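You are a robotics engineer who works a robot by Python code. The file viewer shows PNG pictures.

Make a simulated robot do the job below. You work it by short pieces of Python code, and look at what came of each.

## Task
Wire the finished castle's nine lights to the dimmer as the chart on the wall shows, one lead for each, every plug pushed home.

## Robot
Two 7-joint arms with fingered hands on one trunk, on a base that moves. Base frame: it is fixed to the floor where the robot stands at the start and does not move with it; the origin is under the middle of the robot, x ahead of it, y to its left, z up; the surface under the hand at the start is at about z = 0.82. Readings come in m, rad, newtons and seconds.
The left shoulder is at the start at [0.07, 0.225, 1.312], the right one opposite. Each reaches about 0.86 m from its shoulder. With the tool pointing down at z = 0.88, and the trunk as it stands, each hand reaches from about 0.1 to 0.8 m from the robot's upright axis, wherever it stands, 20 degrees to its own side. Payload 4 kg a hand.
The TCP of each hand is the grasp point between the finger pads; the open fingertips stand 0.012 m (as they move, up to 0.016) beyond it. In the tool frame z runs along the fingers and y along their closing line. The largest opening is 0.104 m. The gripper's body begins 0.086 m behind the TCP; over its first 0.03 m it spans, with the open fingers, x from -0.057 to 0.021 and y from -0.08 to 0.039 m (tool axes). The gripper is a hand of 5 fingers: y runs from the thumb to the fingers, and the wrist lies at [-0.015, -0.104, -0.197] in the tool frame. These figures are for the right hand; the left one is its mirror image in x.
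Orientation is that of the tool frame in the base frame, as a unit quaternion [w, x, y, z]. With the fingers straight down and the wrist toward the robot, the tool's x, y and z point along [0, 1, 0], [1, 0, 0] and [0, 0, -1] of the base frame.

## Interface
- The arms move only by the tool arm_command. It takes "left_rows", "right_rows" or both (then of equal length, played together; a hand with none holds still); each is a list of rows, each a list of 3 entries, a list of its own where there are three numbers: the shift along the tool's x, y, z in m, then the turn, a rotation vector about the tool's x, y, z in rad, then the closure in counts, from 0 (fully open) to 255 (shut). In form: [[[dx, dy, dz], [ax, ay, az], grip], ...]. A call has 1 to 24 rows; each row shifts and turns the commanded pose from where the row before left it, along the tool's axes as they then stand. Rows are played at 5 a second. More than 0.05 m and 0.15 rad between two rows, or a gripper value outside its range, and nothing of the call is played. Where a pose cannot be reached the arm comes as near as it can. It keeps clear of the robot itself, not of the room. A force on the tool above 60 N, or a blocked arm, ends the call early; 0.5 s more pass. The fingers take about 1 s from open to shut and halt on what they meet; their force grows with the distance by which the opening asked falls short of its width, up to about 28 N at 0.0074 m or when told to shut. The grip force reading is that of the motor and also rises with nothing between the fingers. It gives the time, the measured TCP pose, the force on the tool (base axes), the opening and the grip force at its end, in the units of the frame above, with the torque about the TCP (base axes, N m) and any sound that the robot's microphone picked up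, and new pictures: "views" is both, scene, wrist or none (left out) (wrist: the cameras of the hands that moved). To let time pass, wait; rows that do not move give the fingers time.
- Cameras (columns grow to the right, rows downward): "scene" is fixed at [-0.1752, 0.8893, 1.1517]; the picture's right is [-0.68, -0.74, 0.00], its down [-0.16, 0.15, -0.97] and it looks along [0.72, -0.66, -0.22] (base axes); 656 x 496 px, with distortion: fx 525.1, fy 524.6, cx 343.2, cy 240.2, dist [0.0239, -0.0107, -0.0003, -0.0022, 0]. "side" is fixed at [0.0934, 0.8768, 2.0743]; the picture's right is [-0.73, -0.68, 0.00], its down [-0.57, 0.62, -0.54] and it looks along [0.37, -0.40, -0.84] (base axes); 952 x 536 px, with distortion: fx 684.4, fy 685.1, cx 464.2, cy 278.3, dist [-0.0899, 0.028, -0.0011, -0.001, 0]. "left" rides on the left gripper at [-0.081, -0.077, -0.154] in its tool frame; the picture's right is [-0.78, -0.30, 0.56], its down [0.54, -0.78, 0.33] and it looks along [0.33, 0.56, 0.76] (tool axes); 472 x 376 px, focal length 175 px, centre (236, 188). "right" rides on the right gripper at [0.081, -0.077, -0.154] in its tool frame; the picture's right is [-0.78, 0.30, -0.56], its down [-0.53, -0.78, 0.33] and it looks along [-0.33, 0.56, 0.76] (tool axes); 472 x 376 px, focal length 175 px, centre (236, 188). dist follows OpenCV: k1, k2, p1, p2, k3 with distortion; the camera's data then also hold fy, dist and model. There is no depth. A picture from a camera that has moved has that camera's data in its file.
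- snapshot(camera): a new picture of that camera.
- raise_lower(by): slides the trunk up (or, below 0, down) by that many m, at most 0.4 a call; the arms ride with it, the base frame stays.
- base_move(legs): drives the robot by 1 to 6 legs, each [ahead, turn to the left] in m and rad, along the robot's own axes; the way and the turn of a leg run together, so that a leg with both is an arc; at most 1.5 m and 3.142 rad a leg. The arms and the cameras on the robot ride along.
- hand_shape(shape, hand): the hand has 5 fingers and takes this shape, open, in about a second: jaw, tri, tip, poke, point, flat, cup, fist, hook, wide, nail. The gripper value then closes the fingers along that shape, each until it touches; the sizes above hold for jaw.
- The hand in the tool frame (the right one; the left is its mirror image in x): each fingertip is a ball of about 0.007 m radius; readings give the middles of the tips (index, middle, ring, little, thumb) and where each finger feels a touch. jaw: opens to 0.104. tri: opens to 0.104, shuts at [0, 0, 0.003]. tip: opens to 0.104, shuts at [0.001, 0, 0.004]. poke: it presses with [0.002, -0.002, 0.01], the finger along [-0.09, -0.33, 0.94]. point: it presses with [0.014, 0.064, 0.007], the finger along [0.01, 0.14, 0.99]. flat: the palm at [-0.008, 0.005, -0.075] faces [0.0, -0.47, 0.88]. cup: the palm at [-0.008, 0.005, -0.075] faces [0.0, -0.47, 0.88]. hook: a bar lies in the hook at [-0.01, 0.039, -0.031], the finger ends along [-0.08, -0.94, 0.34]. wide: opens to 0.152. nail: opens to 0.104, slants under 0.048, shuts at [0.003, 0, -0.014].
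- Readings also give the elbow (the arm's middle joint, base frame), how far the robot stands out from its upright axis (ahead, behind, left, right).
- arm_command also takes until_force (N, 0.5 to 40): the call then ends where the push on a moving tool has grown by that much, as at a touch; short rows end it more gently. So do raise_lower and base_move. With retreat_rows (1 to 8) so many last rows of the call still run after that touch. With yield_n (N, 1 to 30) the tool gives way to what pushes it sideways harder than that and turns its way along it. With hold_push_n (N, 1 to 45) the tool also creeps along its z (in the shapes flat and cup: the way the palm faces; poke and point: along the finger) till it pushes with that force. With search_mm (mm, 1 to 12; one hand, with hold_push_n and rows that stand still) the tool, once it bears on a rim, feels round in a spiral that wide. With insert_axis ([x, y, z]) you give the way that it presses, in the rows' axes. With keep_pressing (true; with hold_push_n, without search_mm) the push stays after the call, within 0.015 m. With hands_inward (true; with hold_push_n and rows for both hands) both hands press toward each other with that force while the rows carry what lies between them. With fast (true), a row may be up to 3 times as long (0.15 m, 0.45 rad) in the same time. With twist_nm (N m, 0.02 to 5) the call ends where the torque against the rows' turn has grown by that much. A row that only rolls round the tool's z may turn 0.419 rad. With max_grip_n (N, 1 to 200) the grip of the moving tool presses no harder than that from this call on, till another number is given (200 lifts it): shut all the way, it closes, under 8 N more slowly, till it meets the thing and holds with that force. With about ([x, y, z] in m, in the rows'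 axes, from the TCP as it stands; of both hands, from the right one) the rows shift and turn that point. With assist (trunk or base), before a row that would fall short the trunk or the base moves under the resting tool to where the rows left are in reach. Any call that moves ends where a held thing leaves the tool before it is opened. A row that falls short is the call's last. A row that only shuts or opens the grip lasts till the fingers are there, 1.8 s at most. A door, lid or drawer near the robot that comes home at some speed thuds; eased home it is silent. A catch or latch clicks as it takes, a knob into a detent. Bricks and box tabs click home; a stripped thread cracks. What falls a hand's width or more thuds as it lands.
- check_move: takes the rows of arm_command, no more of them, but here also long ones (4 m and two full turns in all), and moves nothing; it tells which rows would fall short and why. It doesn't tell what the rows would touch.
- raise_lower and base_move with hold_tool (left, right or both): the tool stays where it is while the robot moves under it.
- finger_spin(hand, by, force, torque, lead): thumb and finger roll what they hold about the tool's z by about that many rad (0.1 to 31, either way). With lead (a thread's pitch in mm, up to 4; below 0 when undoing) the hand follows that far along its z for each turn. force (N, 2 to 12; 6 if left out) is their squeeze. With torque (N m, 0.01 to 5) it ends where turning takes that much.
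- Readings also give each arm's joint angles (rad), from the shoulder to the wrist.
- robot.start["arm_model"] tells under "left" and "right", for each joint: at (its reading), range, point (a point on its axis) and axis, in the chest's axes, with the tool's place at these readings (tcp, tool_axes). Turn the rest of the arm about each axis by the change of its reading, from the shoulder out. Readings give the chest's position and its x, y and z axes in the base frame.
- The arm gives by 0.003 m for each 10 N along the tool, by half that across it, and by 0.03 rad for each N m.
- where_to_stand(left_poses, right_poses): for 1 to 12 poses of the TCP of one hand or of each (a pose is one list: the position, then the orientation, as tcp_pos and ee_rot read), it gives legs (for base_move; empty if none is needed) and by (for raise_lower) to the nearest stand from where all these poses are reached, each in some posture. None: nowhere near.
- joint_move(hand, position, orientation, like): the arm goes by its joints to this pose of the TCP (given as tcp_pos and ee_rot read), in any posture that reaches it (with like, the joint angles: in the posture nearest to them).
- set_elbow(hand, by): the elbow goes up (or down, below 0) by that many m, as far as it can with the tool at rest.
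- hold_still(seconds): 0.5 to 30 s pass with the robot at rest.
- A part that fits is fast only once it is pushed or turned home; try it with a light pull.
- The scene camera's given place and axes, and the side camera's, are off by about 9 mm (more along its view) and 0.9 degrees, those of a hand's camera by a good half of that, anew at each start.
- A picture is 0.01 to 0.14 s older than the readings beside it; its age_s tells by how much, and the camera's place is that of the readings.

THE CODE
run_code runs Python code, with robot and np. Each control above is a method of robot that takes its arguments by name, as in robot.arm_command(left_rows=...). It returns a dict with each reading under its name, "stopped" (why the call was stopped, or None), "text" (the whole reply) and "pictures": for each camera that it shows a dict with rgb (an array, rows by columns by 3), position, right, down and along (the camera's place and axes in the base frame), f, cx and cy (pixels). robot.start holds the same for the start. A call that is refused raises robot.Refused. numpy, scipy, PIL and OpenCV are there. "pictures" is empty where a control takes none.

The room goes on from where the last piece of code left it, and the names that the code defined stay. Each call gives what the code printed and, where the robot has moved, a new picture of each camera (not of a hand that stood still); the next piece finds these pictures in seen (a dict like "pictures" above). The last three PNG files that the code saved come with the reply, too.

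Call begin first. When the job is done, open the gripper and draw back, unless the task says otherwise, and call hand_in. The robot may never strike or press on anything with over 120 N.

Request:
begin()

```text
The code runs in /workdir/runs/start0.
clock: 0.0
left_tcp_pos: [0.4121, 0.4758, 1.136]
left_ee_rot: [0.0, 0.707, 0.707, 0.0]
left_wrist_force: [0.0, 0.0, -0.3]
left_torque: [0.0, 0.02, -0.03]
left_grip_width: 0.1035
left_grasp_force: 0.1
left_shape: jaw
left_fingertips: [[-0.006, 0.0581, 0.0028], [0.0112, 0.0589, 0.0049], [0.0284, 0.0601, -0.0001], [0.0431, 0.0569, -0.0188], [-0.0001, -0.0588, 0.0021]]
left_joint angles: [-0.08, 0.958, 0.67, 2.087, 1.11, -1.662, 0.094]
left_elbow: [0.0722, 0.503, 1.1326]
right_tcp_pos: [0.5132, -0.0162, 1.1031]
right_ee_rot: [0.0, 0.706, 0.708, 0.0]
right_wrist_force: [-0.6, -0.5, -0.1]
right_torque: [-0.04, 0.0, 0.01]
right_grip_width: 0.1034
right_grasp_force: 0.0
right_shape: jaw
right_fingertips: [[0.0052, 0.0579, 0.0035], [-0.0107, 0.0586, 0.0035], [-0.0283, 0.0591, -0.0005], [-0.0431, 0.0571, -0.0193], [-0.0001, -0.0595, 0.0023]]
right_joint angles: [0.597, -0.176, -0.517, 1.957, -0.195, -1.995, 0.436]
right_elbow: [0.2676, -0.1587, 1.0549]
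trunk travel left (down, up): [-0.808, 0.132]
robot x, y, heading: [0.0011, 0.0013, 0.001]
stands out: [0.59, 0.27, 0.574, 0.308]
chest position: [-0.0009, 0.0003, 1.3122]
chest axes: [[1.0, 0.0, -0.0001], [0.0, 1.0, -0.0002], [0.0001, 0.0002, 1.0]]
at 0 s; pictures: scene, right, left, side
```

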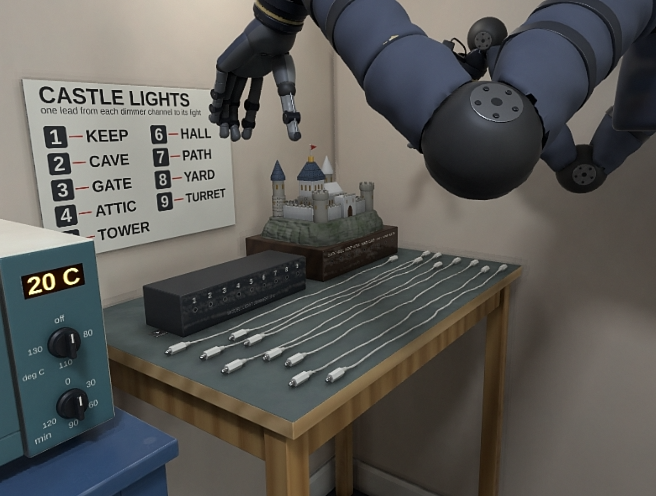

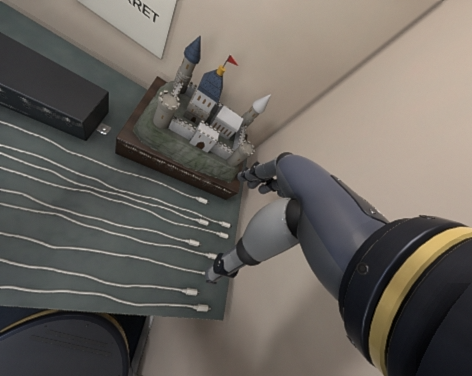

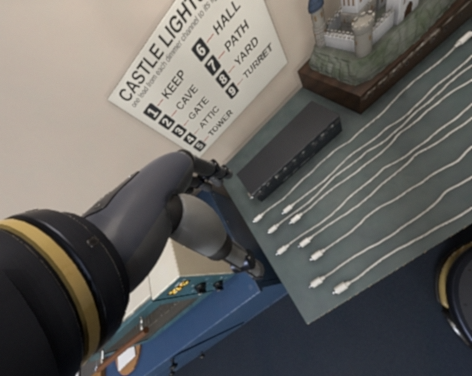

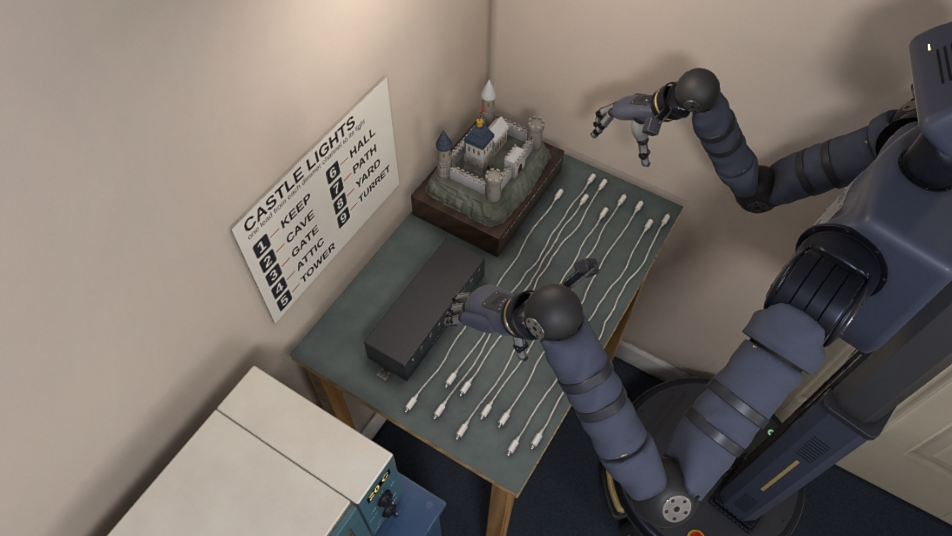

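```python
import numpy as np, cv2, os
from PIL import Image
print(robot.start.keys())
for k,p in robot.start['pictures'].items():
    print(k,{a:(b if a!='rgb' else b.shape) for a,b in p.items()})
print(robot.start['arm_model'])
def crop(p,box,s,name):
    im=Image.fromarray(p['rgb']).crop(box)
    im=im.resize((int(im.width*s),int(im.height*s)),Image.LANCZOS); im.save(name)
P=robot.start['pictures']
crop(P['scene'],(130,130,530,420),3,'a.png')
crop(P['side'],(280,70,700,500),2.5,'b.png')
crop(P['right'],(0,20,300,330),3.5,'c.png')
```

```text
dict_keys(['stopped', 'text', 'clock', 'left_tcp_pos', 'left_ee_rot', 'left_wrist_force', 'left_torque', 'left_grip_width', 'left_grasp_force', 'left_shape', 'left_fingertips', 'left_joint angles', 'left_elbow', 'right_tcp_pos', 'right_ee_rot', 'right_wrist_force', 'right_torque', 'right_grip_width', 'right_grasp_force', 'right_shape', 'right_fingertips', 'right_joint angles', 'right_elbow', 'trunk travel left (down, up)', 'robot x, y, heading', 'stands out', 'chest position', 'chest axes', 'pictures', 'arm_model'])
scene {'position': array([-0.1752,  0.8893,  1.1517]), 'right': array([-0.678 , -0.7351,  0.    ]), 'down': array([-0.1635,  0.1508, -0.9749]), 'along': array([ 0.7166, -0.661 , -0.2225]), 'f': 525.1, 'cx': 343.2, 'cy': 240.2, 'fy': 524.6, 'dist': array([ 0.0239, -0.0107, -0.0003, -0.0022,  0.    ]), 'model': 'radial', 'age_s': 0.118, 'rgb': (496, 656, 3)}
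right {'position': array([0.4373, 0.0666, 1.2575]), 'right': array([ 0.2969, -0.7751,  0.5577]), 'down': array([-0.7766, -0.5359, -0.3314]), 'along': array([ 0.5557, -0.3346, -0.761 ]), 'f': 174.9, 'cx': 236.0, 'cy': 188.0, 'age_s': 0.128, 'rgb': (376, 472, 3)}
left {'position': array([0.3336, 0.3942, 1.2913]), 'right': array([-0.2963, -0.7764, -0.5563]), 'down': array([-0.7761,  0.5352, -0.3336]), 'along': array([ 0.5567,  0.3329, -0.7611]), 'f': 174.9, 'cx': 236.0, 'cy': 188.0, 'age_s': 0.121, 'rgb': (376, 472, 3)}
side {'position': array([0.0934, 0.8768, 2.0743]), 'right': array([-0.733 , -0.6803,  0.    ]), 'down': array([-0.5723,  0.6166, -0.5406]), 'along': array([ 0.3677, -0.3962, -0.8413]), 'f': 684.4, 'cx': 464.2, 'cy': 278.3, 'fy': 685.1, 'dist': array([-0.0899,  0.028 , -0.0011, -0.001 ,  0.    ]), 'model': 'radial', 'age_s': 0.128, 'rgb': (536, 952, 3)}
{'left': {'at': [-0.07976, 0.95836, 0.67021, 2.08794, 1.11073, -1.66208, 0.09442], 'range': [[-1.15192, 2.96706], [-0.40143, 2.56563], [-2.56563, 2.56563], [0.03491, 2.51327], [-2.86234, 2.86234], [-2.00713, 2.00713], [-3.00197, 3.00197]], 'point': [[0.0698, 0.1547, 0.0001], [0.0698, 0.2247, 0.0001], [0.0653, 0.3057, -0.0566], [0.0711, 0.5019, -0.18], [0.1516, 0.5103, -0.1192], [0.3069, 0.4904, 0.022], [0.34, 0.4904, -0.022]], 'axis': [[0.0, -1.0, -0.0002], [0.9968, 0.0, -0.0796], [0.0457, -0.8184, 0.5729], [0.5681, -0.4504, -0.6888], [-0.7368, 0.0944, -0.6695], [-0.0762, -0.9955, -0.0565], [-0.6019, 0.0007, 0.7986]], 'slides': [False, False, False, False, False, False, False], 'tcp': [0.4113, 0.4753, -0.1753], 'tool_axes': [[0.0008, 1.0, -0.0003], [1.0, -0.0008, 0.0001], [0.0001, -0.0003, -1.0]]}, 'right': {'at': [0.59655, -0.17628, -0.51714, 1.95739, -0.19478, -1.99456, 0.43563], 'range': [[-1.15192, 2.96706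], [-0.40143, 2.56563], [-2.56563, 2.56563], [0.03491, 2.51327], [-2.86234, 2.86234], [-2.00713, 2.00713], [-3.00197, 3.00197]], 'point': [[0.0698, -0.1553, 0.0], [0.0698, -0.2253, 0.0], [0.1246, -0.2079, -0.0806], [0.2658, -0.1576, -0.2575], [0.322, -0.1126, -0.1864], [0.4089, -0.0315, -0.0123], [0.442, -0.0315, -0.0562]], 'axis': [[0.0, -1.0, -0.0002], [-0.8272, 0.0001, -0.5619], [0.5532, 0.1755, -0.8143], [0.4945, -0.8558, 0.1515], [0.4124, 0.3845, 0.8259], [0.337, -0.9066, 0.2538], [0.602, 0.0002, -0.7985]], 'slides': [False, False, False, False, False, False, False], 'tcp': [0.5134, -0.0165, -0.2096], 'tool_axes': [[0.0, 1.0, 0.0003], [1.0, 0.0, 0.0002], [0.0002, 0.0003, -1.0]]}}
at 0 s; pictures: a.png, b.png, c.png
```

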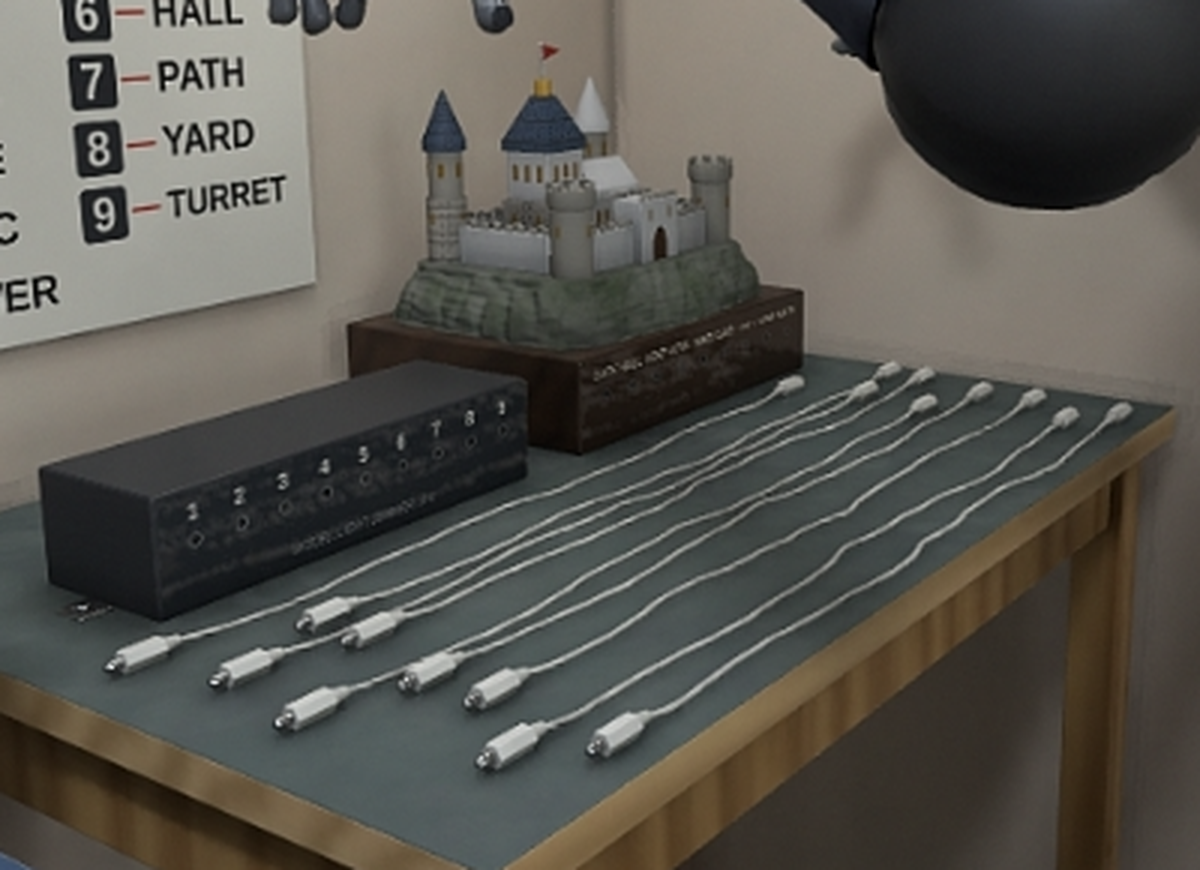

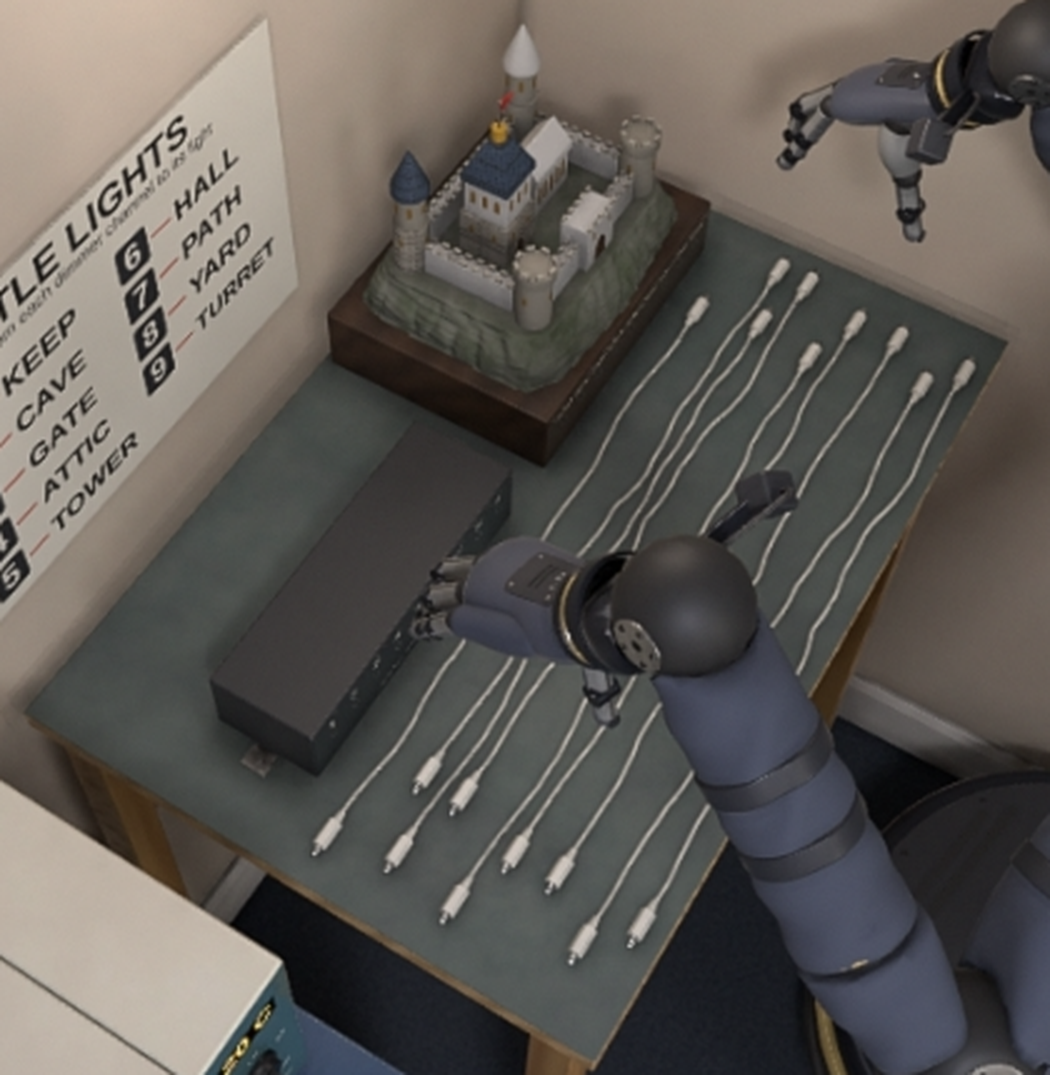

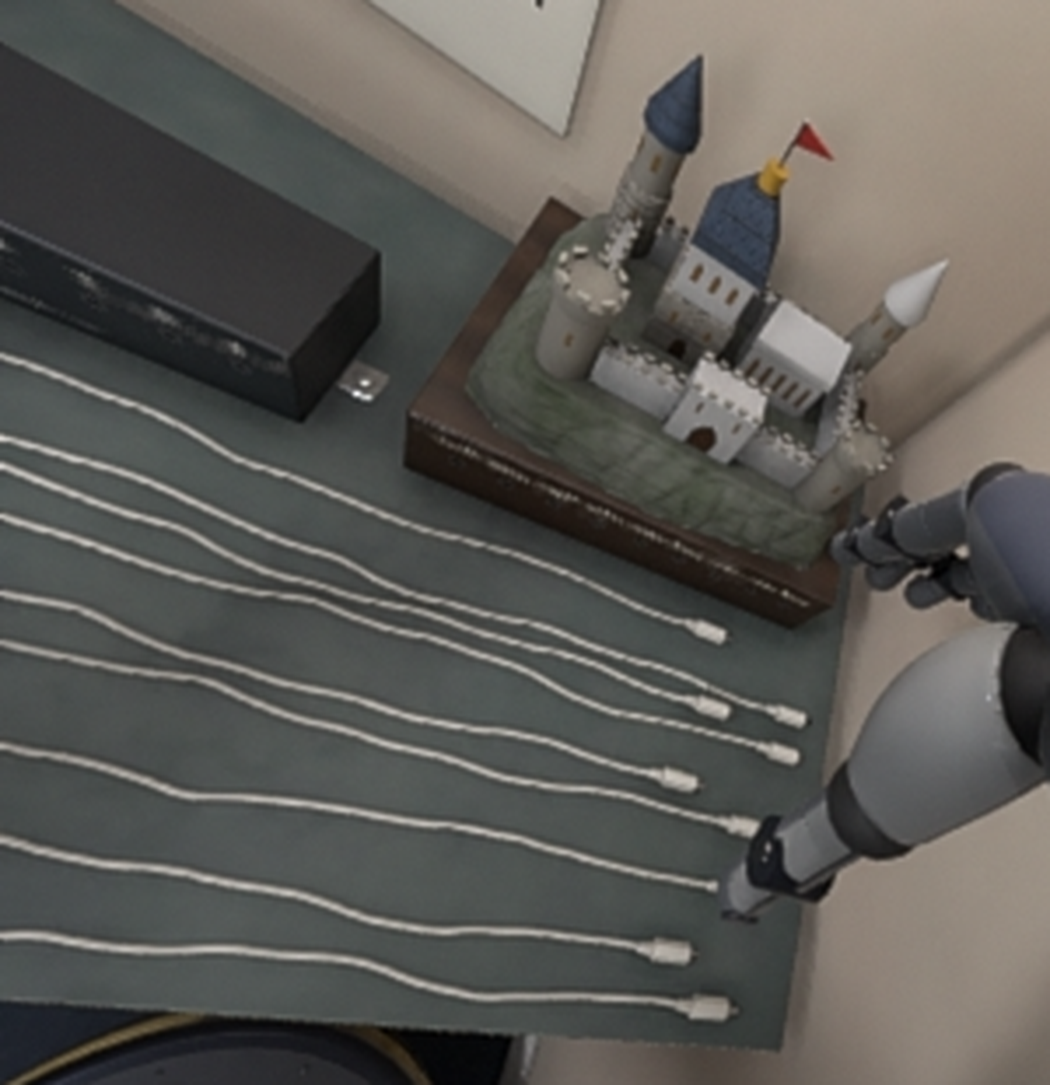

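```python
from scipy.spatial.transform import Rotation as Rot
def camR(p): return np.stack([p['right'],p['down'],p['along']],0)
def camK(p): return np.array([[p['f'],0,p['cx']],[0,p.get('fy',p['f']),p['cy']],[0,0,1.]])
def proj(p,X):
    X=np.asarray(X,float); sh=X.shape[:-1]; X=X.reshape(-1,3)
    c=(X-p['position'])@camR(p).T
    x=c[:,0]/c[:,2]; y=c[:,1]/c[:,2]
    if 'dist' in p:
        k1,k2,p1,p2,k3=p['dist']; r2=x*x+y*y; g=1+k1*r2+k2*r2**2+k3*r2**3
        x,y=x*g+2*p1*x*y+p2*(r2+2*x*x), y*g+p1*(r2+2*y*y)+2*p2*x*y
    uv=np.stack([p['f']*x+p['cx'],p.get('fy',p['f'])*y+p['cy']],-1)
    uv[c[:,2]<=0.005]=-1e4
    return uv.reshape(sh+(2,))
def ray(p,uv):
    uv=np.array(uv,float).reshape(-1,1,2)
    n=cv2.undistortPoints(uv,camK(p),np.array(p.get('dist',np.zeros(5)),float)).reshape(-1,2)
    d=np.c_[n,np.ones(len(n))]@camR(p); d/=np.linalg.norm(d,axis=1,keepdims=True)
    return d[0] if len(d)==1 else d
def onplane(p,uv,val=0.82,ax=2):
    d=ray(p,uv); t=(val-p['position'][ax])/d[...,ax]
    return p['position']+d*np.asarray(t)[...,None]
def tri(obs):
    A=np.zeros((3,3));b=np.zeros(3)
    for p,uv in obs:
        d=ray(p,uv);M=np.eye(3)-np.outer(d,d);A+=M;b+=M@p['position']
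    X=np.linalg.solve(A,b)
    return X,[np.round(proj(p,X)-uv,1) for p,uv in obs]
def rect(p,o,eu,ev,nu,nv,res):
    u,v=np.meshgrid(np.arange(nu)*res,np.arange(nv)*res)
    X=np.array(o)+u[...,None]*np.array(eu)+v[...,None]*np.array(ev)
    m=proj(p,X).astype(np.float32)
    return cv2.remap(p['rgb'],m[...,0],m[...,1],cv2.INTER_CUBIC)
def top(p,x0,x1,y0,y1,z=0.82,res=0.001,grid=0.05,name=None):
    # image up = +x, left = +y
    im=rect(p,(x1,y1,z),(0,-1,0),(-1,0,0),int((y1-y0)/res),int((x1-x0)/res),res).copy()
    if grid:
        for x in np.arange(np.ceil(x0/grid)*grid,x1,grid):
            v=int(round((x1-x)/res)); cv2.line(im,(0,v),(12,v),(255,255,0),1); cv2.putText(im,'%.2f'%x,(14,v+4),0,0.4,(255,255,0),1)
        for y in np.arange(np.ceil(y0/grid)*grid,y1,grid):
            u=int(round((y1-y)/res)); cv2.line(im,(u,0),(u,12),(255,255,0),1); cv2.putText(im,'%.2f'%y,(u-15,24),0,0.4,(255,255,0),1)
        for x in np.arange(np.ceil(x0/grid)*grid,x1,grid):
            for y in np.arange(np.ceil(y0/grid)*grid,y1,grid):
                cv2.circle(im,(int(round((y1-y)/res)),int(round((x1-x)/res))),1,(255,0,0),-1)
    if name: Image.fromarray(im).save(name)
    return im
top(P['side'],0.2,0.95,-0.45,0.55,name='a.png')
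top(P['right'],0.2,0.95,-0.45,0.55,name='b.png')
top(P['left'],0.2,0.95,-0.45,0.55,name='c.png')
```

```text
at 0 s; pictures: a.png, b.png, c.png
```

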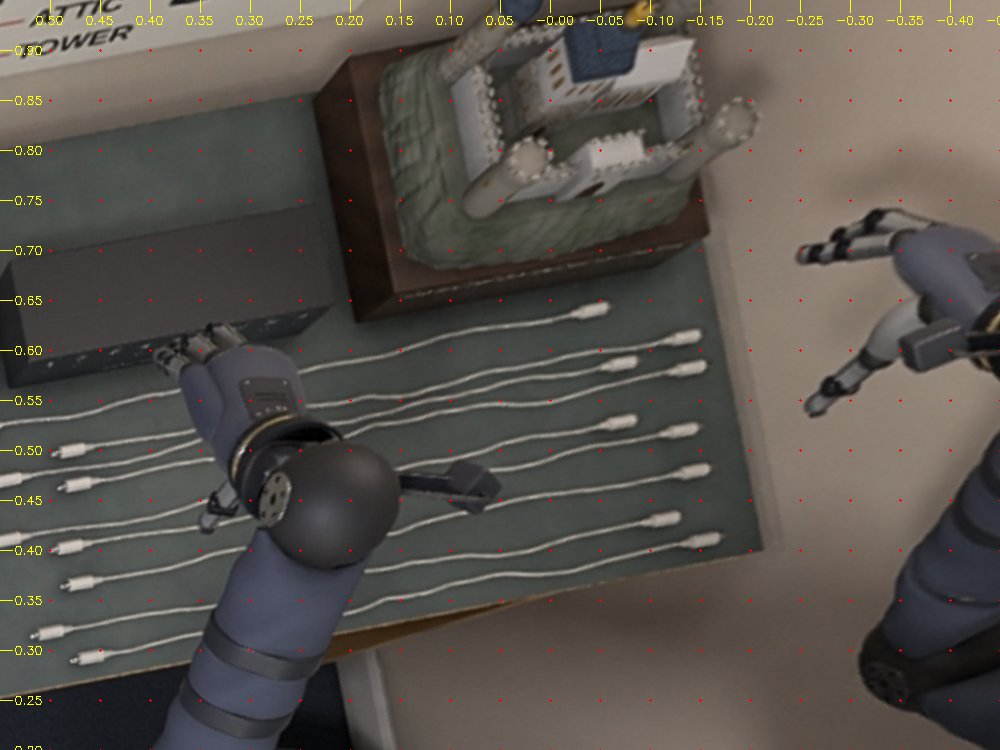

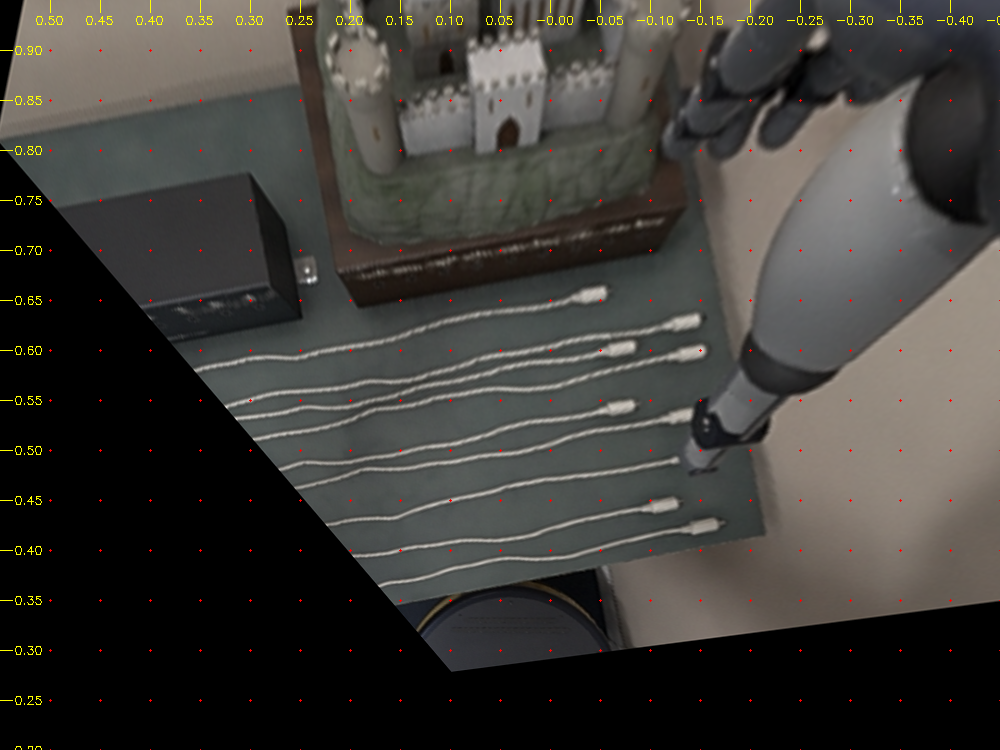

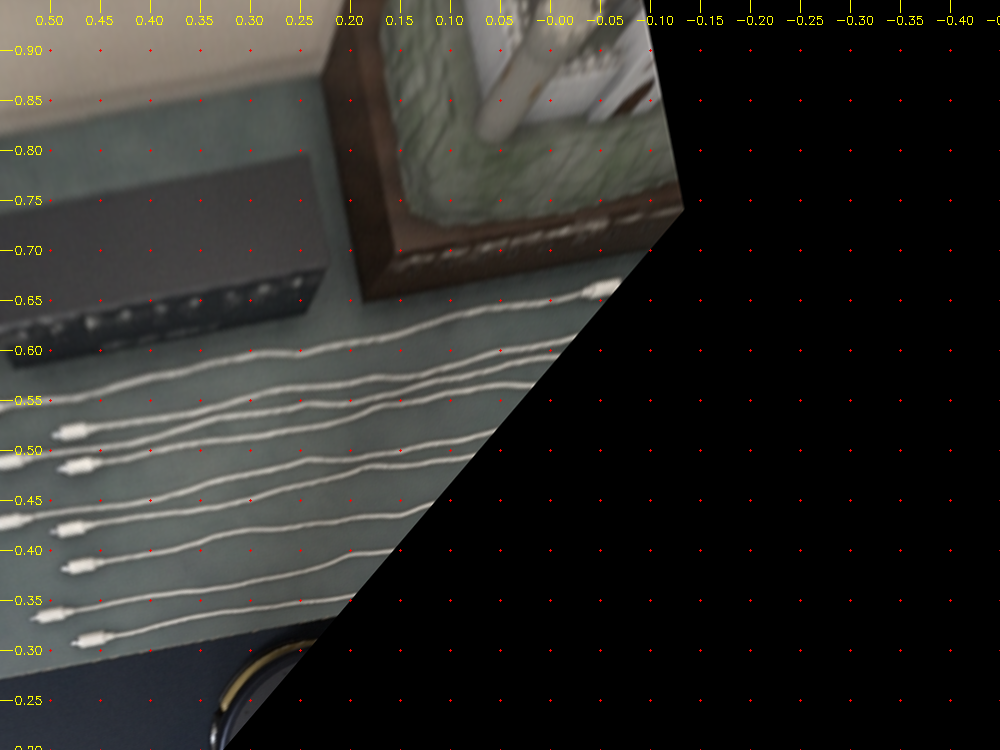

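```python
import time
S=P['side']; C=P['scene']
# table corners
for n,a,b in [('front-left',(517,497),(293,422)),('front-right',(684,206),(523,267))]:
    print(n,tri([(S,a),(C,b)]), onplane(S,a), onplane(C,b))
print('back-left',onplane(S,(291,354)))
print('skirting',onplane(S,(618,361),0),onplane(S,(672,386),0))
print('dimmer top fl',tri([(S,(404.5,364)),(C,(180,295.5))]))
print('dimmer bot fl',tri([(S,(406.5,380)),(C,(184,336))]))
print('dimmer top fr',tri([(S,(485,259.5)),(C,(305.5,257))]))
print('castle top fl',tri([(S,(499.5,239.5)),(C,(323,250.5))]))
print('castle bot fl',tri([(S,(497.5,256)),(C,(323.5,281))]))
print('castle top fr',tri([(S,(564,152)),(C,(397.5,227))]))
print('flag',tri([(S,(481,108)),(C,(311,144))]))
print('tower fl',tri([(S,(493.5,175)),(C,(320,192))]))
print('tower fr',tri([(S,(536,122)),(C,(366.5,183))]))
print('oven top fr',tri([(S,(393,457)),(C,(94,236))]))
top(S,-0.6,1.0,-0.8,1.0,z=0,res=0.002,grid=0.2,name='a.png')
```

```text
front-left (array([0.24946977, 0.57051749, 0.82326503]), [array([-1.2,  0.4]), array([ 2.1, -0.5])]) [0.24872335 0.56768432 0.82      ] [0.25446069 0.5696377  0.82      ]
front-right (array([ 0.40073973, -0.21214109,  0.82160511]), [array([-1.4,  0.1]), array([ 1.6, -0.2])]) [ 0.39855043 -0.21594982  0.82      ] [ 0.40490751 -0.21307949  0.82      ]
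back-left [0.77609823 0.66206424 0.82      ]
skirting [ 0.3958864  -0.20986292  0.        ] [ 0.20844469 -0.25746241  0.        ]
dimmer top fl (array([0.56545982, 0.54309161, 0.88687342]), [array([-2.6,  1.2]), array([ 3.6, -0.7])])
dimmer bot fl (array([0.56319821, 0.54428664, 0.82024962]), [array([-1.6,  0.8]), array([ 2.3, -0.5])])
dimmer top fr (array([0.61369919, 0.25784011, 0.88824027]), [array([-1.9,  0.5]), array([ 2. , -0.4])])
castle top fl (array([0.62553619, 0.20037442, 0.88993016]), [array([-2.5,  0.6]), array([ 2.6, -0.5])])
castle bot fl (array([0.62871086, 0.19796751, 0.82255344]), [array([-2. ,  0.5]), array([ 2.2, -0.4])])
castle top fr (array([ 0.68099595, -0.0929645 ,  0.89112248]), [array([-2.1,  0.4]), array([ 2. , -0.3])])
flag (array([0.77680528, 0.10165395, 1.09979089]), [array([-3.8,  1. ]), array([ 3.4, -0.6])])
tower fl (array([0.69390447, 0.14881463, 1.00036459]), [array([-2.7,  0.7]), array([ 2.6, -0.5])])
tower fr (array([ 0.72602504, -0.02758521,  1.00351248]), [array([-2.7,  0.5]), array([ 2.4, -0.4])])
oven top fr (array([0.40624161, 0.70794603, 1.03134663]), [array([-2.2,  1.4]), array([ 4.1, -0.6])])
at 0 s; pictures: a.png
```

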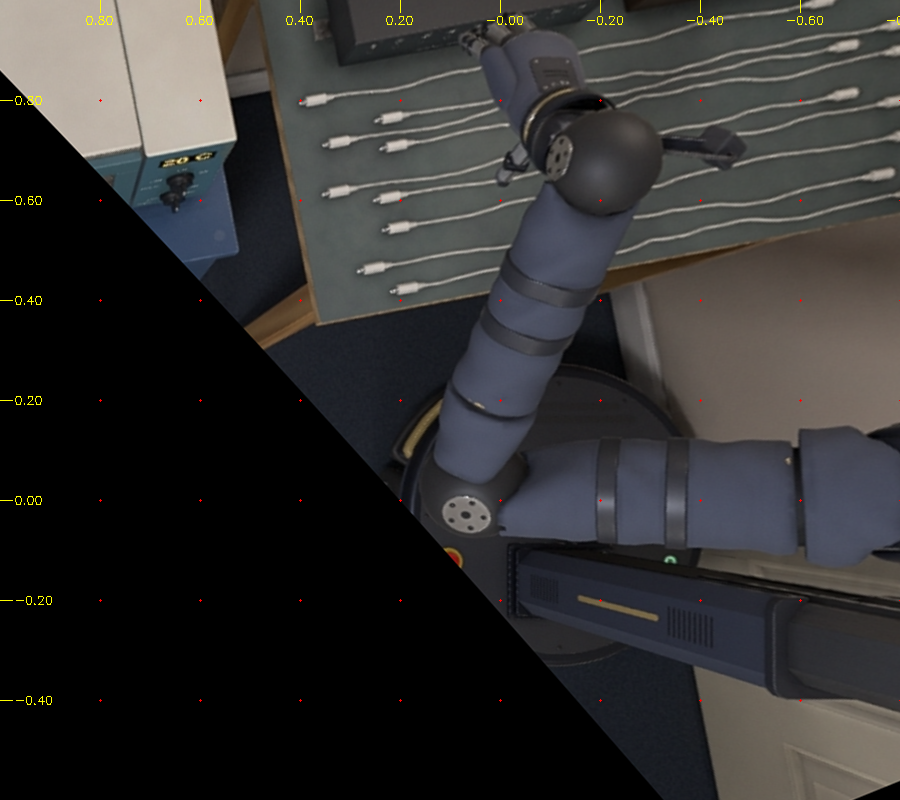

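```python
np.set_printoptions(precision=4,suppress=True,linewidth=160)
for sh in ['tri','nail','tip']:
    r=robot.hand_shape(shape=sh,hand='right')
    print(sh,r['right_fingertips'],r['right_grip_width'])
    for g in (170,225):
        r=robot.arm_command(right_rows=[[[0,0,0],[0,0,0],g]],views='wrist')
        print('  ',g,r['right_fingertips'],r['right_grip_width'])
    if sh!='nail':
        pass
    crop(r['pictures']['right'],(136,76,436,376),2,sh+'.png')
print(r['text'])
print({a:(b if a!='rgb' else b.shape) for a,b in r['pictures']['right'].items()})
```

```text
tri [[0.0089, 0.0587, 0.0028], [-0.0094, 0.0586, 0.0042], [-0.0251, -0.0077, -0.05], [-0.0371, -0.0091, -0.0558], [-0.0001, -0.0595, 0.0023]] 0.1021
   170 [[0.0079, 0.0246, 0.0038], [-0.0085, 0.0243, 0.0038], [-0.0251, -0.0072, -0.0559], [-0.0357, -0.0079, -0.0617], [0.0001, -0.0235, 0.0021]] 0.0349
   225 [[0.0079, 0.0101, 0.0028], [-0.0091, 0.0104, 0.0022], [-0.0258, -0.0069, -0.0566], [-0.0367, -0.0079, -0.0628], [-0.0001, -0.0069, 0.001]] 0.0126
nail [[0.0008, 0.0546, 0.0046], [-0.0088, -0.0035, -0.0432], [-0.0257, -0.0066, -0.0556], [-0.0369, -0.0087, -0.062], [0.0001, -0.0581, 0.0014]] 0.0999
   170 [[0.0019, 0.0217, -0.0136], [-0.0085, -0.0044, -0.0475], [-0.0253, -0.0067, -0.0562], [-0.0369, -0.0087, -0.062], [0.0024, -0.0243, -0.0152]] 0.0314
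   225 [[0.0021, 0.013, -0.0136], [-0.0088, -0.004, -0.0466], [-0.0244, -0.0074, -0.055], [-0.0369, -0.0087, -0.062], [0.0016, -0.0147, -0.0158]] 0.0121
tip [[0.0003, 0.057, 0.0015], [-0.0088, -0.004, -0.0466], [-0.0244, -0.0074, -0.055], [-0.0369, -0.0087, -0.062], [0.0006, -0.057, 0.002]] 0.0983
   170 [[-0.0004, 0.0243, 0.0045], [-0.0088, -0.004, -0.0466], [-0.0244, -0.0074, -0.055], [-0.0371, -0.0081, -0.0621], [0.0004, -0.0241, 0.0027]] 0.0346
   225 [[0.0021, 0.0051, 0.0013], [-0.008, -0.0043, -0.0496], [-0.0245, -0.0074, -0.0573], [-0.0358, -0.0079, -0.0636], [0.0011, -0.0057, 0.0]] 0.0126
clock: 12.4
left_tcp_pos: [0.412, 0.4758, 1.136]
left_ee_rot: [0.0, 0.707, 0.707, 0.0]
left_wrist_force: [-0.5, 0.9, 0.2]
left_mean force: [0.06, -0.06, 0.05]
left_torque: [0.0, 0.02, 0.04]
left_grip_width: 0.1035
left_grasp_force: 0.1
left_shape: jaw
left_fingertips: [[-0.006, 0.0581, 0.0028], [0.0112, 0.0589, 0.0049], [0.0284, 0.0601, -0.0001], [0.0431, 0.0569, -0.0188], [-0.0001, -0.0588, 0.0021]]
left_joint angles: [-0.08, 0.958, 0.67, 2.087, 1.11, -1.662, 0.094]
left_elbow: [0.0722, 0.503, 1.1326]
right_tcp_pos: [0.5132, -0.0162, 1.1031]
right_ee_rot: [0.0, 0.706, 0.708, 0.0]
right_wrist_force: [-0.1, 0.6, 0.2]
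right_mean force: [0.22, 0.03, 0.08]
right_torque: [0.0, -0.03, 0.0]
right_grip_width: 0.0126
right_grasp_force: 0.1
right_shape: tip
right_fingertips: [[0.0021, 0.0051, 0.0013], [-0.008, -0.0043, -0.0496], [-0.0245, -0.0074, -0.0573], [-0.0358, -0.0079, -0.0636], [0.0011, -0.0057, 0.0]]
right_joint angles: [0.597, -0.176, -0.517, 1.957, -0.195, -1.995, 0.436]
right_elbow: [0.2676, -0.1587, 1.0549]
right joints allow a turn about the tool's z of: [0.0, -4.014]
trunk travel left (down, up): [-0.808, 0.132]
robot x, y, heading: [0.0011, 0.0013, 0.001]
stands out: [0.556, 0.27, 0.574, 0.308]
chest position: [-0.0009, 0.0003, 1.3122]
chest axes: [[1.0, 0.0, -0.0001], [0.0, 1.0, -0.0002], [0.0001, 0.0002, 1.0]]
{'position': array([0.4373, 0.0666, 1.2575]), 'right': array([ 0.2969, -0.7751,  0.5577]), 'down': array([-0.7765, -0.5359, -0.3314]), 'along': array([ 0.5557, -0.3346, -0.761 ]), 'f': 174.9, 'cx': 236.0, 'cy': 188.0, 'age_s': 0.101, 'rgb': (376, 472, 3)}
at 12 s; pictures: scene, right, side, tri.png, nail.png, tip.png
```

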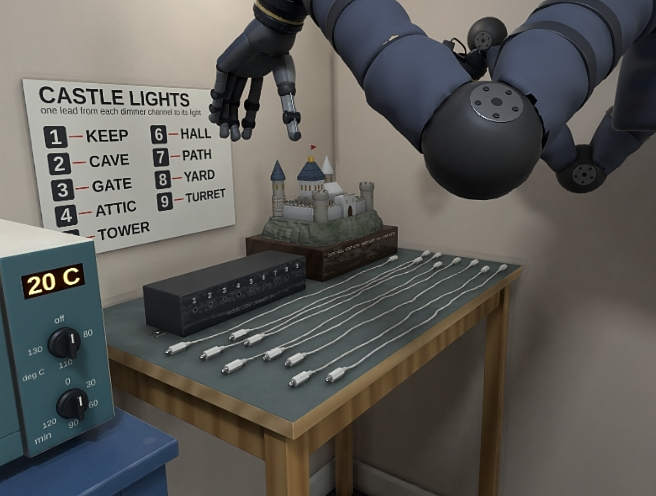

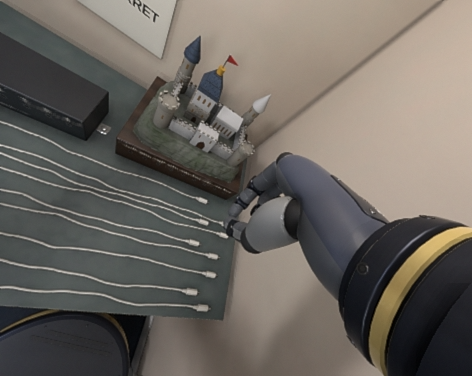

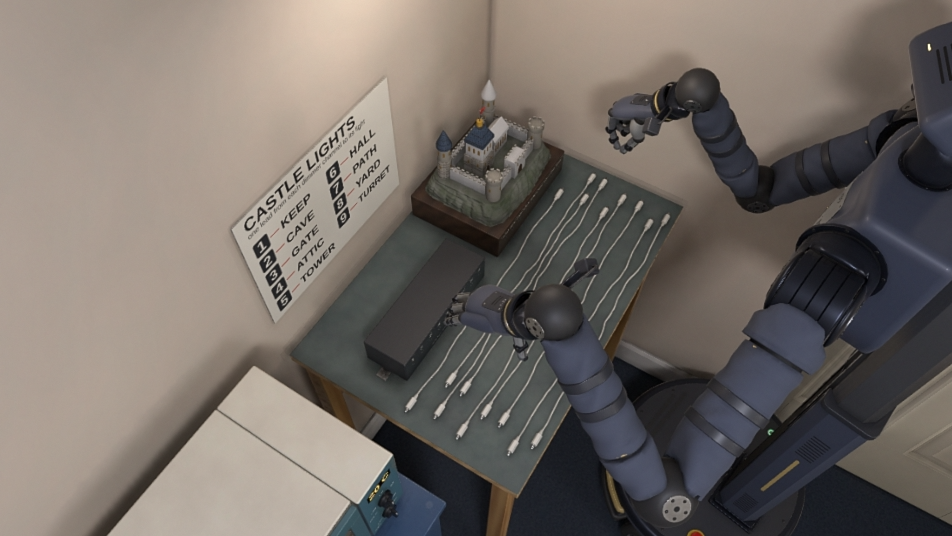

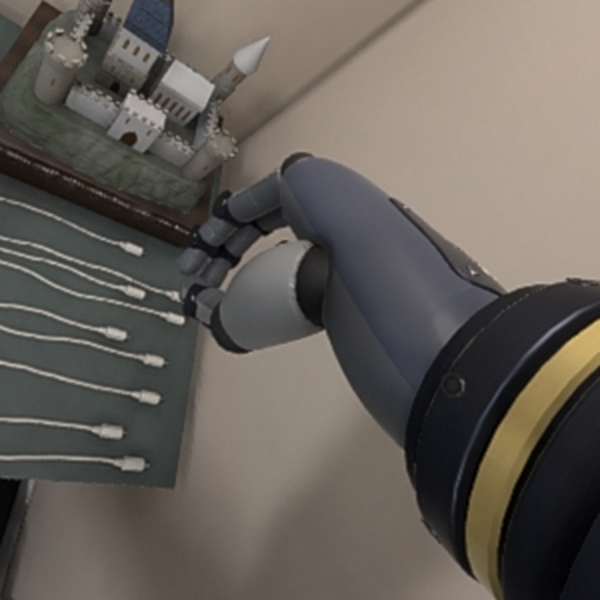

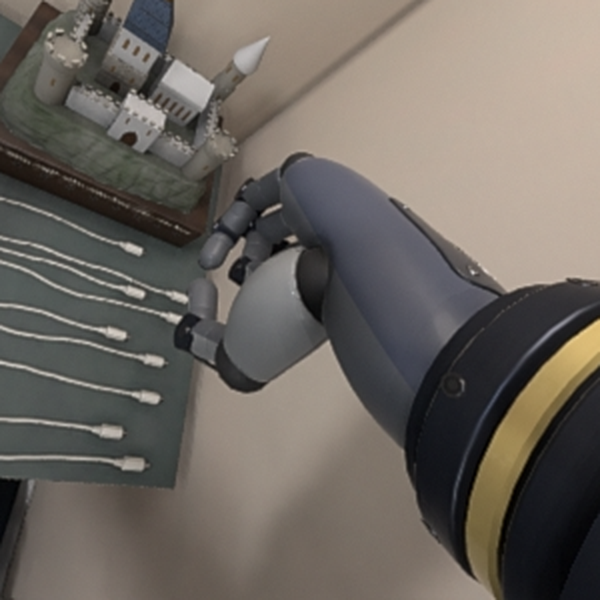

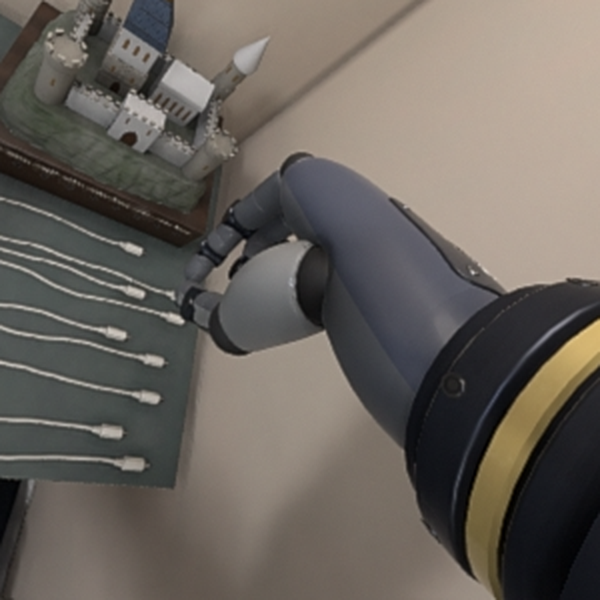

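```python
from scipy.optimize import least_squares
AM=robot.start['arm_model']
def fk(h,q):
    m=AM[h]; R=np.eye(3); t=np.zeros(3); pts=[]
    for i in range(7):
        p=np.array(m['point'][i]); a=np.array(m['axis'][i]); a=a/np.linalg.norm(a)
        pts.append(R@p+t)
        Ri=Rot.from_rotvec(a*(q[i]-m['at'][i])).as_matrix()
        t=R@(p-Ri@p)+t; R=R@Ri
    return R@np.array(m['tcp'])+t, R@np.array(m['tool_axes']).T, pts
A=np.radians(10.9)
def Rz(a): return Rot.from_rotvec([0,0,a]).as_matrix()
RT=Rz(A)
def ik_all(h,pos,R,n=14,seed=0):
    rng=np.random.default_rng(seed); lim=np.array(AM[h]['range']); out=[]
    for k in range(n):
        q0=lim[:,0]+(lim[:,1]-lim[:,0])*(0.2+0.6*rng.random(7))
        def f(q):
            p,Rr,_=fk(h,q); return np.r_[p-pos,0.2*Rot.from_matrix(Rr@R.T).as_rotvec()]
        s=least_squares(f,q0,bounds=(lim[:,0]+.03,lim[:,1]-.03),max_nfev=40)
        if s.cost<1e-7: out.append(s.x)
    return out
def graspR(h,yaw,t,r):
    # table frame. pin points along heading yaw (0 = into the sockets); t tilt of fingers toward pin; r roll of hand toward its index side
    s=1 if h=='left' else -1
    p=np.array([1.,0,0]); up=np.array([0,0,1.])
    z=-np.cos(t)*up+np.sin(t)*p; x=s*(np.cos(t)*p+np.sin(t)*up); y=np.cross(z,x)
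    R=np.stack([x,y,z],1)
    return Rz(yaw)@Rot.from_rotvec([s*r,0,0]).as_matrix()@R
d=np.radians
for bv in (0.15,0.25):
  for bz in (1.31,):
    ch=np.array([0.0,bv,bz]); print('BASE v',bv,bz)
    for h,pos,yaw,t,r in [('right',(0.39,-0.23,0.83),-90,25,0),('right',(0.62,-0.2,0.83),-90,25,0),('right',(0.63,-0.19,0.856),0,25,20),('right',(0.63,0.05,0.856),0,25,20),
                          ('left',(0.39,0.4,0.83),90,25,0),('left',(0.63,0.46,0.83),90,25,0),('left',(0.63,0.4,0.856),0,25,20),('left',(0.63,0.16,0.856),0,25,20)]:
        R=graspR(h,d(yaw),d(t),d(r)); sols=ik_all(h,np.array(pos)-ch,R,n=10)
        print(h,pos,yaw,'wrist',np.array(pos)+R@[-.015*(1 if h=='right' else -1),-.104,-.197],len(sols))
        sols.sort(key=lambda q:fk(h,q)[2][3][1])
        for q in sols[::max(1,len(sols)//2)]: print('     ',np.round(q,2),fk(h,q)[2][3]+ch)
```

```text
BASE v 0.15 1.31
right (0.39, -0.23, 0.83) -90 wrist [ 0.286  -0.1603  1.0149] 4
      [ 0.05  1.1  -0.86  2.02 -0.1  -1.15  1.05] [ 0.0906 -0.3625  1.1476]
      [-0.37  0.34  0.05  2.02 -0.15 -1.03  0.08] [-0.024  -0.186   1.0129]
right (0.62, -0.2, 0.83) -90 wrist [ 0.516  -0.1303  1.0149] 7
      [ 1.06  0.72 -1.71  1.28  0.38 -0.92  1.06] [ 0.2976 -0.2771  1.1807]
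      [ 1.4   0.59 -2.33  1.28 -2.6   0.79 -1.71] [ 0.3456 -0.2466  1.2477]
      [ 1.4  -0.37  2.33  1.28 -0.17 -0.3  -2.45] [0.3762 0.029  1.2426]
right (0.63, -0.19, 0.856) 0 wrist [ 0.5603 -0.2245  1.0653] 7
      [ 1.22  0.79 -1.78  1.09  1.88 -0.63 -1.67] [ 0.3002 -0.2949  1.2208]
      [ 1.5   0.66 -2.4   1.09 -0.57  0.42  1.15] [ 0.3366 -0.2677  1.2772]
      [ 0.7  -0.08  0.72  1.09 -0.02 -1.5  -2.37] [ 0.295  -0.063   1.0683]
right (0.63, 0.05, 0.856) 0 wrist [0.5603 0.0155 1.0653] 8
      [ 0.99  0.39 -1.34  1.17  1.06 -0.87 -1.  ] [ 0.3329 -0.1828  1.1411]
      [ 0.8   0.31 -0.98  1.17  0.85 -1.04 -1.15] [ 0.3064 -0.1614  1.0957]
left (0.39, 0.4, 0.83) 90 wrist [0.286  0.3303 1.0149] 4
      [-0.34 -0.01 -0.14  2.04 -0.53 -1.1   0.06] [-0.0219  0.3684  0.9926]
      [-0.09  0.58 -0.66  2.05  2.79  1.4  -2.45] [0.061  0.5448 1.0268]
left (0.63, 0.46, 0.83) 90 wrist [0.526  0.3903 1.0149] 5
      [ 0.51 -0.34  0.6   1.25 -0.64 -0.78 -0.52] [0.2379 0.2763 1.043 ]
      [ 0.43  0.24 -0.3   1.25 -0.21 -1.05  0.2 ] [0.2202 0.4464 1.0246]
      [ 1.48  0.41 -2.52  1.25 -2.49  0.76 -1.57] [0.3739 0.4961 1.2648]
left (0.63, 0.4, 0.856) 0 wrist [0.5603 0.4345 1.0653] 7
      [ 0.77 -0.36  0.92  1.2  -0.31 -1.43 -2.43] [0.2968 0.2723 1.0927]
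      [ 1.38  0.63 -2.08  1.2  -1.3   0.47  1.79] [0.3398 0.5553 1.2486]
      [ 1.03  0.68 -1.43  1.2   1.4  -0.76 -1.32] [0.3017 0.5678 1.1752]
left (0.63, 0.16, 0.856) 0 wrist [0.5603 0.1945 1.0653] 8
      [ 0.58 -0.34 -0.04  1.03  0.   -1.24 -1.61] [0.2574 0.2641 1.0614]
      [ 0.89  0.13 -1.13  1.03  0.82 -0.99 -1.  ] [0.3313 0.4002 1.1095]
BASE v 0.25 1.31
right (0.39, -0.23, 0.83) -90 wrist [ 0.286  -0.1603  1.0149] 6
      [-0.1   1.29 -0.71  1.88 -0.04 -0.85  1.1 ] [ 0.0743 -0.2883  1.2035]
      [-0.41  0.55  0.19  1.88  0.12 -0.89  0.03] [-0.0234 -0.1511  1.046 ]
right (0.62, -0.2, 0.83) -90 wrist [ 0.516  -0.1303  1.0149] 7
      [ 1.01  0.85 -1.61  1.17  0.43 -0.72  0.89] [ 0.2673 -0.2089  1.1846]
      [ 0.4   0.41 -0.13  1.17  0.03 -0.89 -0.05] [ 0.2068 -0.1058  1.0389]
      [ 0.75 -0.23  1.14  1.17 -0.44 -0.7  -1.15] [0.2985 0.0829 1.0784]
right (0.63, -0.19, 0.856) 0 wrist [ 0.5603 -0.2245  1.0653] 7
      [ 1.26  0.81 -1.92  0.83  2.33 -0.71 -2.15] [ 0.2968 -0.2015  1.2288]
      [ 0.77  0.71 -0.69  0.83  1.37 -1.08 -2.01] [ 0.2606 -0.1815  1.1358]
      [ 0.87  0.1   0.99  0.83 -0.17 -1.46 -2.58] [ 0.3269 -0.024   1.108 ]
right (0.63, 0.05, 0.856) 0 wrist [0.5603 0.0155 1.0653] 7
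      [ 1.18  0.6  -1.69  1.22  1.42 -0.66 -1.14] [ 0.3302 -0.1459  1.1987]
      [ 0.68  0.43 -0.72  1.22  0.89 -1.11 -1.39] [ 0.2728 -0.1017  1.0816]
      [ 0.65 -0.36  0.64  1.22 -0.18 -1.42 -2.22] [0.2713 0.1293 1.0696]
left (0.39, 0.4, 0.83) 90 wrist [0.286  0.3303 1.0149] 8
      [-0.37 -0.33 -0.23  1.95 -0.86 -1.02  0.05] [-0.0233  0.3635  1.013 ]
      [ 0.    0.32 -0.82  1.95 -0.52 -1.55  0.69] [0.0848 0.5662 0.9928]
left (0.63, 0.46, 0.83) 90 wrist [0.526  0.3903 1.0149] 5
      [ 0.41 -0.13 -0.08  1.21 -0.58 -1.03  0.1 ] [0.2175 0.4299 1.0178]
      [ 1.41  0.26 -2.38  1.21 -2.41  0.93 -1.62] [0.3861 0.5455 1.2453]
      [ 0.98  0.43 -1.53  1.21  0.29 -1.16  1.04] [0.3257 0.5938 1.138 ]
left (0.63, 0.4, 0.856) 0 wrist [0.5603 0.4345 1.0653] 7
      [ 0.73  0.38 -0.83  1.21  0.86 -1.08 -1.27] [0.2876 0.5824 1.086 ]
      [ 0.84  0.45 -1.07  1.21 -2.15  0.98  1.96] [0.303  0.6024 1.1136]
      [ 0.96  0.49 -1.29  1.21  1.12 -0.87 -1.11] [0.318  0.6138 1.1418]
left (0.63, 0.16, 0.856) 0 wrist [0.5603 0.1945 1.0653] 5
      [ 0.76 -0.36 -0.42  0.7   0.17 -1.05 -1.28] [0.2948 0.3524 1.1011]
      [ 1.02 -0.15 -1.34  0.7   0.94 -0.87 -0.91] [0.3487 0.4078 1.1457]
      [ 1.07 -0.14 -1.48  0.7   1.05 -0.82 -0.87] [0.3558 0.41   1.1575]
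at 12 s; pictures: none, as the robot has not moved
```

```python
ST={'r':r}
GR={'left':0,'right':225}
def q2R(q): return Rot.from_quat([q[1],q[2],q[3],q[0]]).as_matrix()
def R2q(R):
    x,y,z,w=Rot.from_matrix(R).as_quat(); return [float(w),float(x),float(y),float(z)]
def pose(h,r=None):
    r=r or ST['r']; return RT.T@np.array(r[h+'_tcp_pos']), RT.T@q2R(r[h+'_ee_rot'])
def vecT(k,r=None):
    r=r or ST['r']; return RT.T@np.array(r[k])
def toT(p):
    p=dict(p)
    for k in ('position','right','down','along'): p[k]=RT.T@np.array(p[k])
    return p
def mkrows(p0,R0,p1,R1,g,step=0.03,astep=0.12,nmin=1):
    rv=Rot.from_matrix(R0.T@R1).as_rotvec()
    n=max(nmin,int(np.ceil(np.linalg.norm(p1-p0)/step)),int(np.ceil(np.linalg.norm(rv)/astep)))
    rows=[];R=R0
    for i in range(n):
        rows.append([(R.T@((p1-p0)/n)).tolist(),(rv/n).tolist(),int(g)]); R=R@Rot.from_rotvec(rv/n).as_matrix()
    return rows
def cmd(h,rows,**kw):
    r=robot.arm_command(**{h+'_rows':rows},**kw); ST['r']=r
    if r['stopped']: print('STOPPED',h,r['stopped'])
    for k in r:
        if 'sound' in k or 'heard' in k: print('  >>',k,r[k])
    return r
def goto(h,p=None,R=None,g=None,step=0.03,astep=0.12,nmin=1,**kw):
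    p0,R0=pose(h); p=p0 if p is None else np.array(p,float); R=R0 if R is None else R
    if g is not None: GR[h]=g
    rows=mkrows(p0,R0,p,R,GR[h],step,astep,nmin)
    for i in range(0,len(rows),24):
        r=cmd(h,rows[i:i+24],**kw)
        if r['stopped']: break
    return r
def stat(h):
    p,R=pose(h); r=ST['r']
    print(h,'p',p,'F',np.round(vecT(h+'_wrist_force'),1),'w',r[h+'_grip_width'],'gf',r[h+'_grasp_force'],'elb',np.round(vecT(h+'_elbow'),3),'q',np.round(r[h+'_joint angles'],2))
r=robot.hand_shape(shape='tip',hand='left'); ST['r']=r
p,R=pose('left')
goto('left',RT.T@np.array([0.36,0.25,1.12]),g=170)
stat('left')
goto('right',RT.T@np.array([0.46,-0.016,1.10]),g=170)
stat('right')
print(ST['r']['stands out'])
```

```text
left p [0.4337 0.2545 1.1275] F [ 0.2 -0.2 -0.3] w 0.0307 gf 0.1 elb [0.173 0.483 1.143] q [-0.05  1.01  0.4   2.51  1.03 -1.7   0.61]
right p [ 0.4908 -0.1109  1.1027] F [ 0.   0.1 -0.3] w 0.0326 gf 0.0 elb [ 0.223 -0.194  1.052] q [ 0.57 -0.19 -0.52  2.   -0.23 -2.01  0.41]
[0.551, 0.27, 0.59, 0.308]
at 16 s; pictures: scene, right, left, side
```

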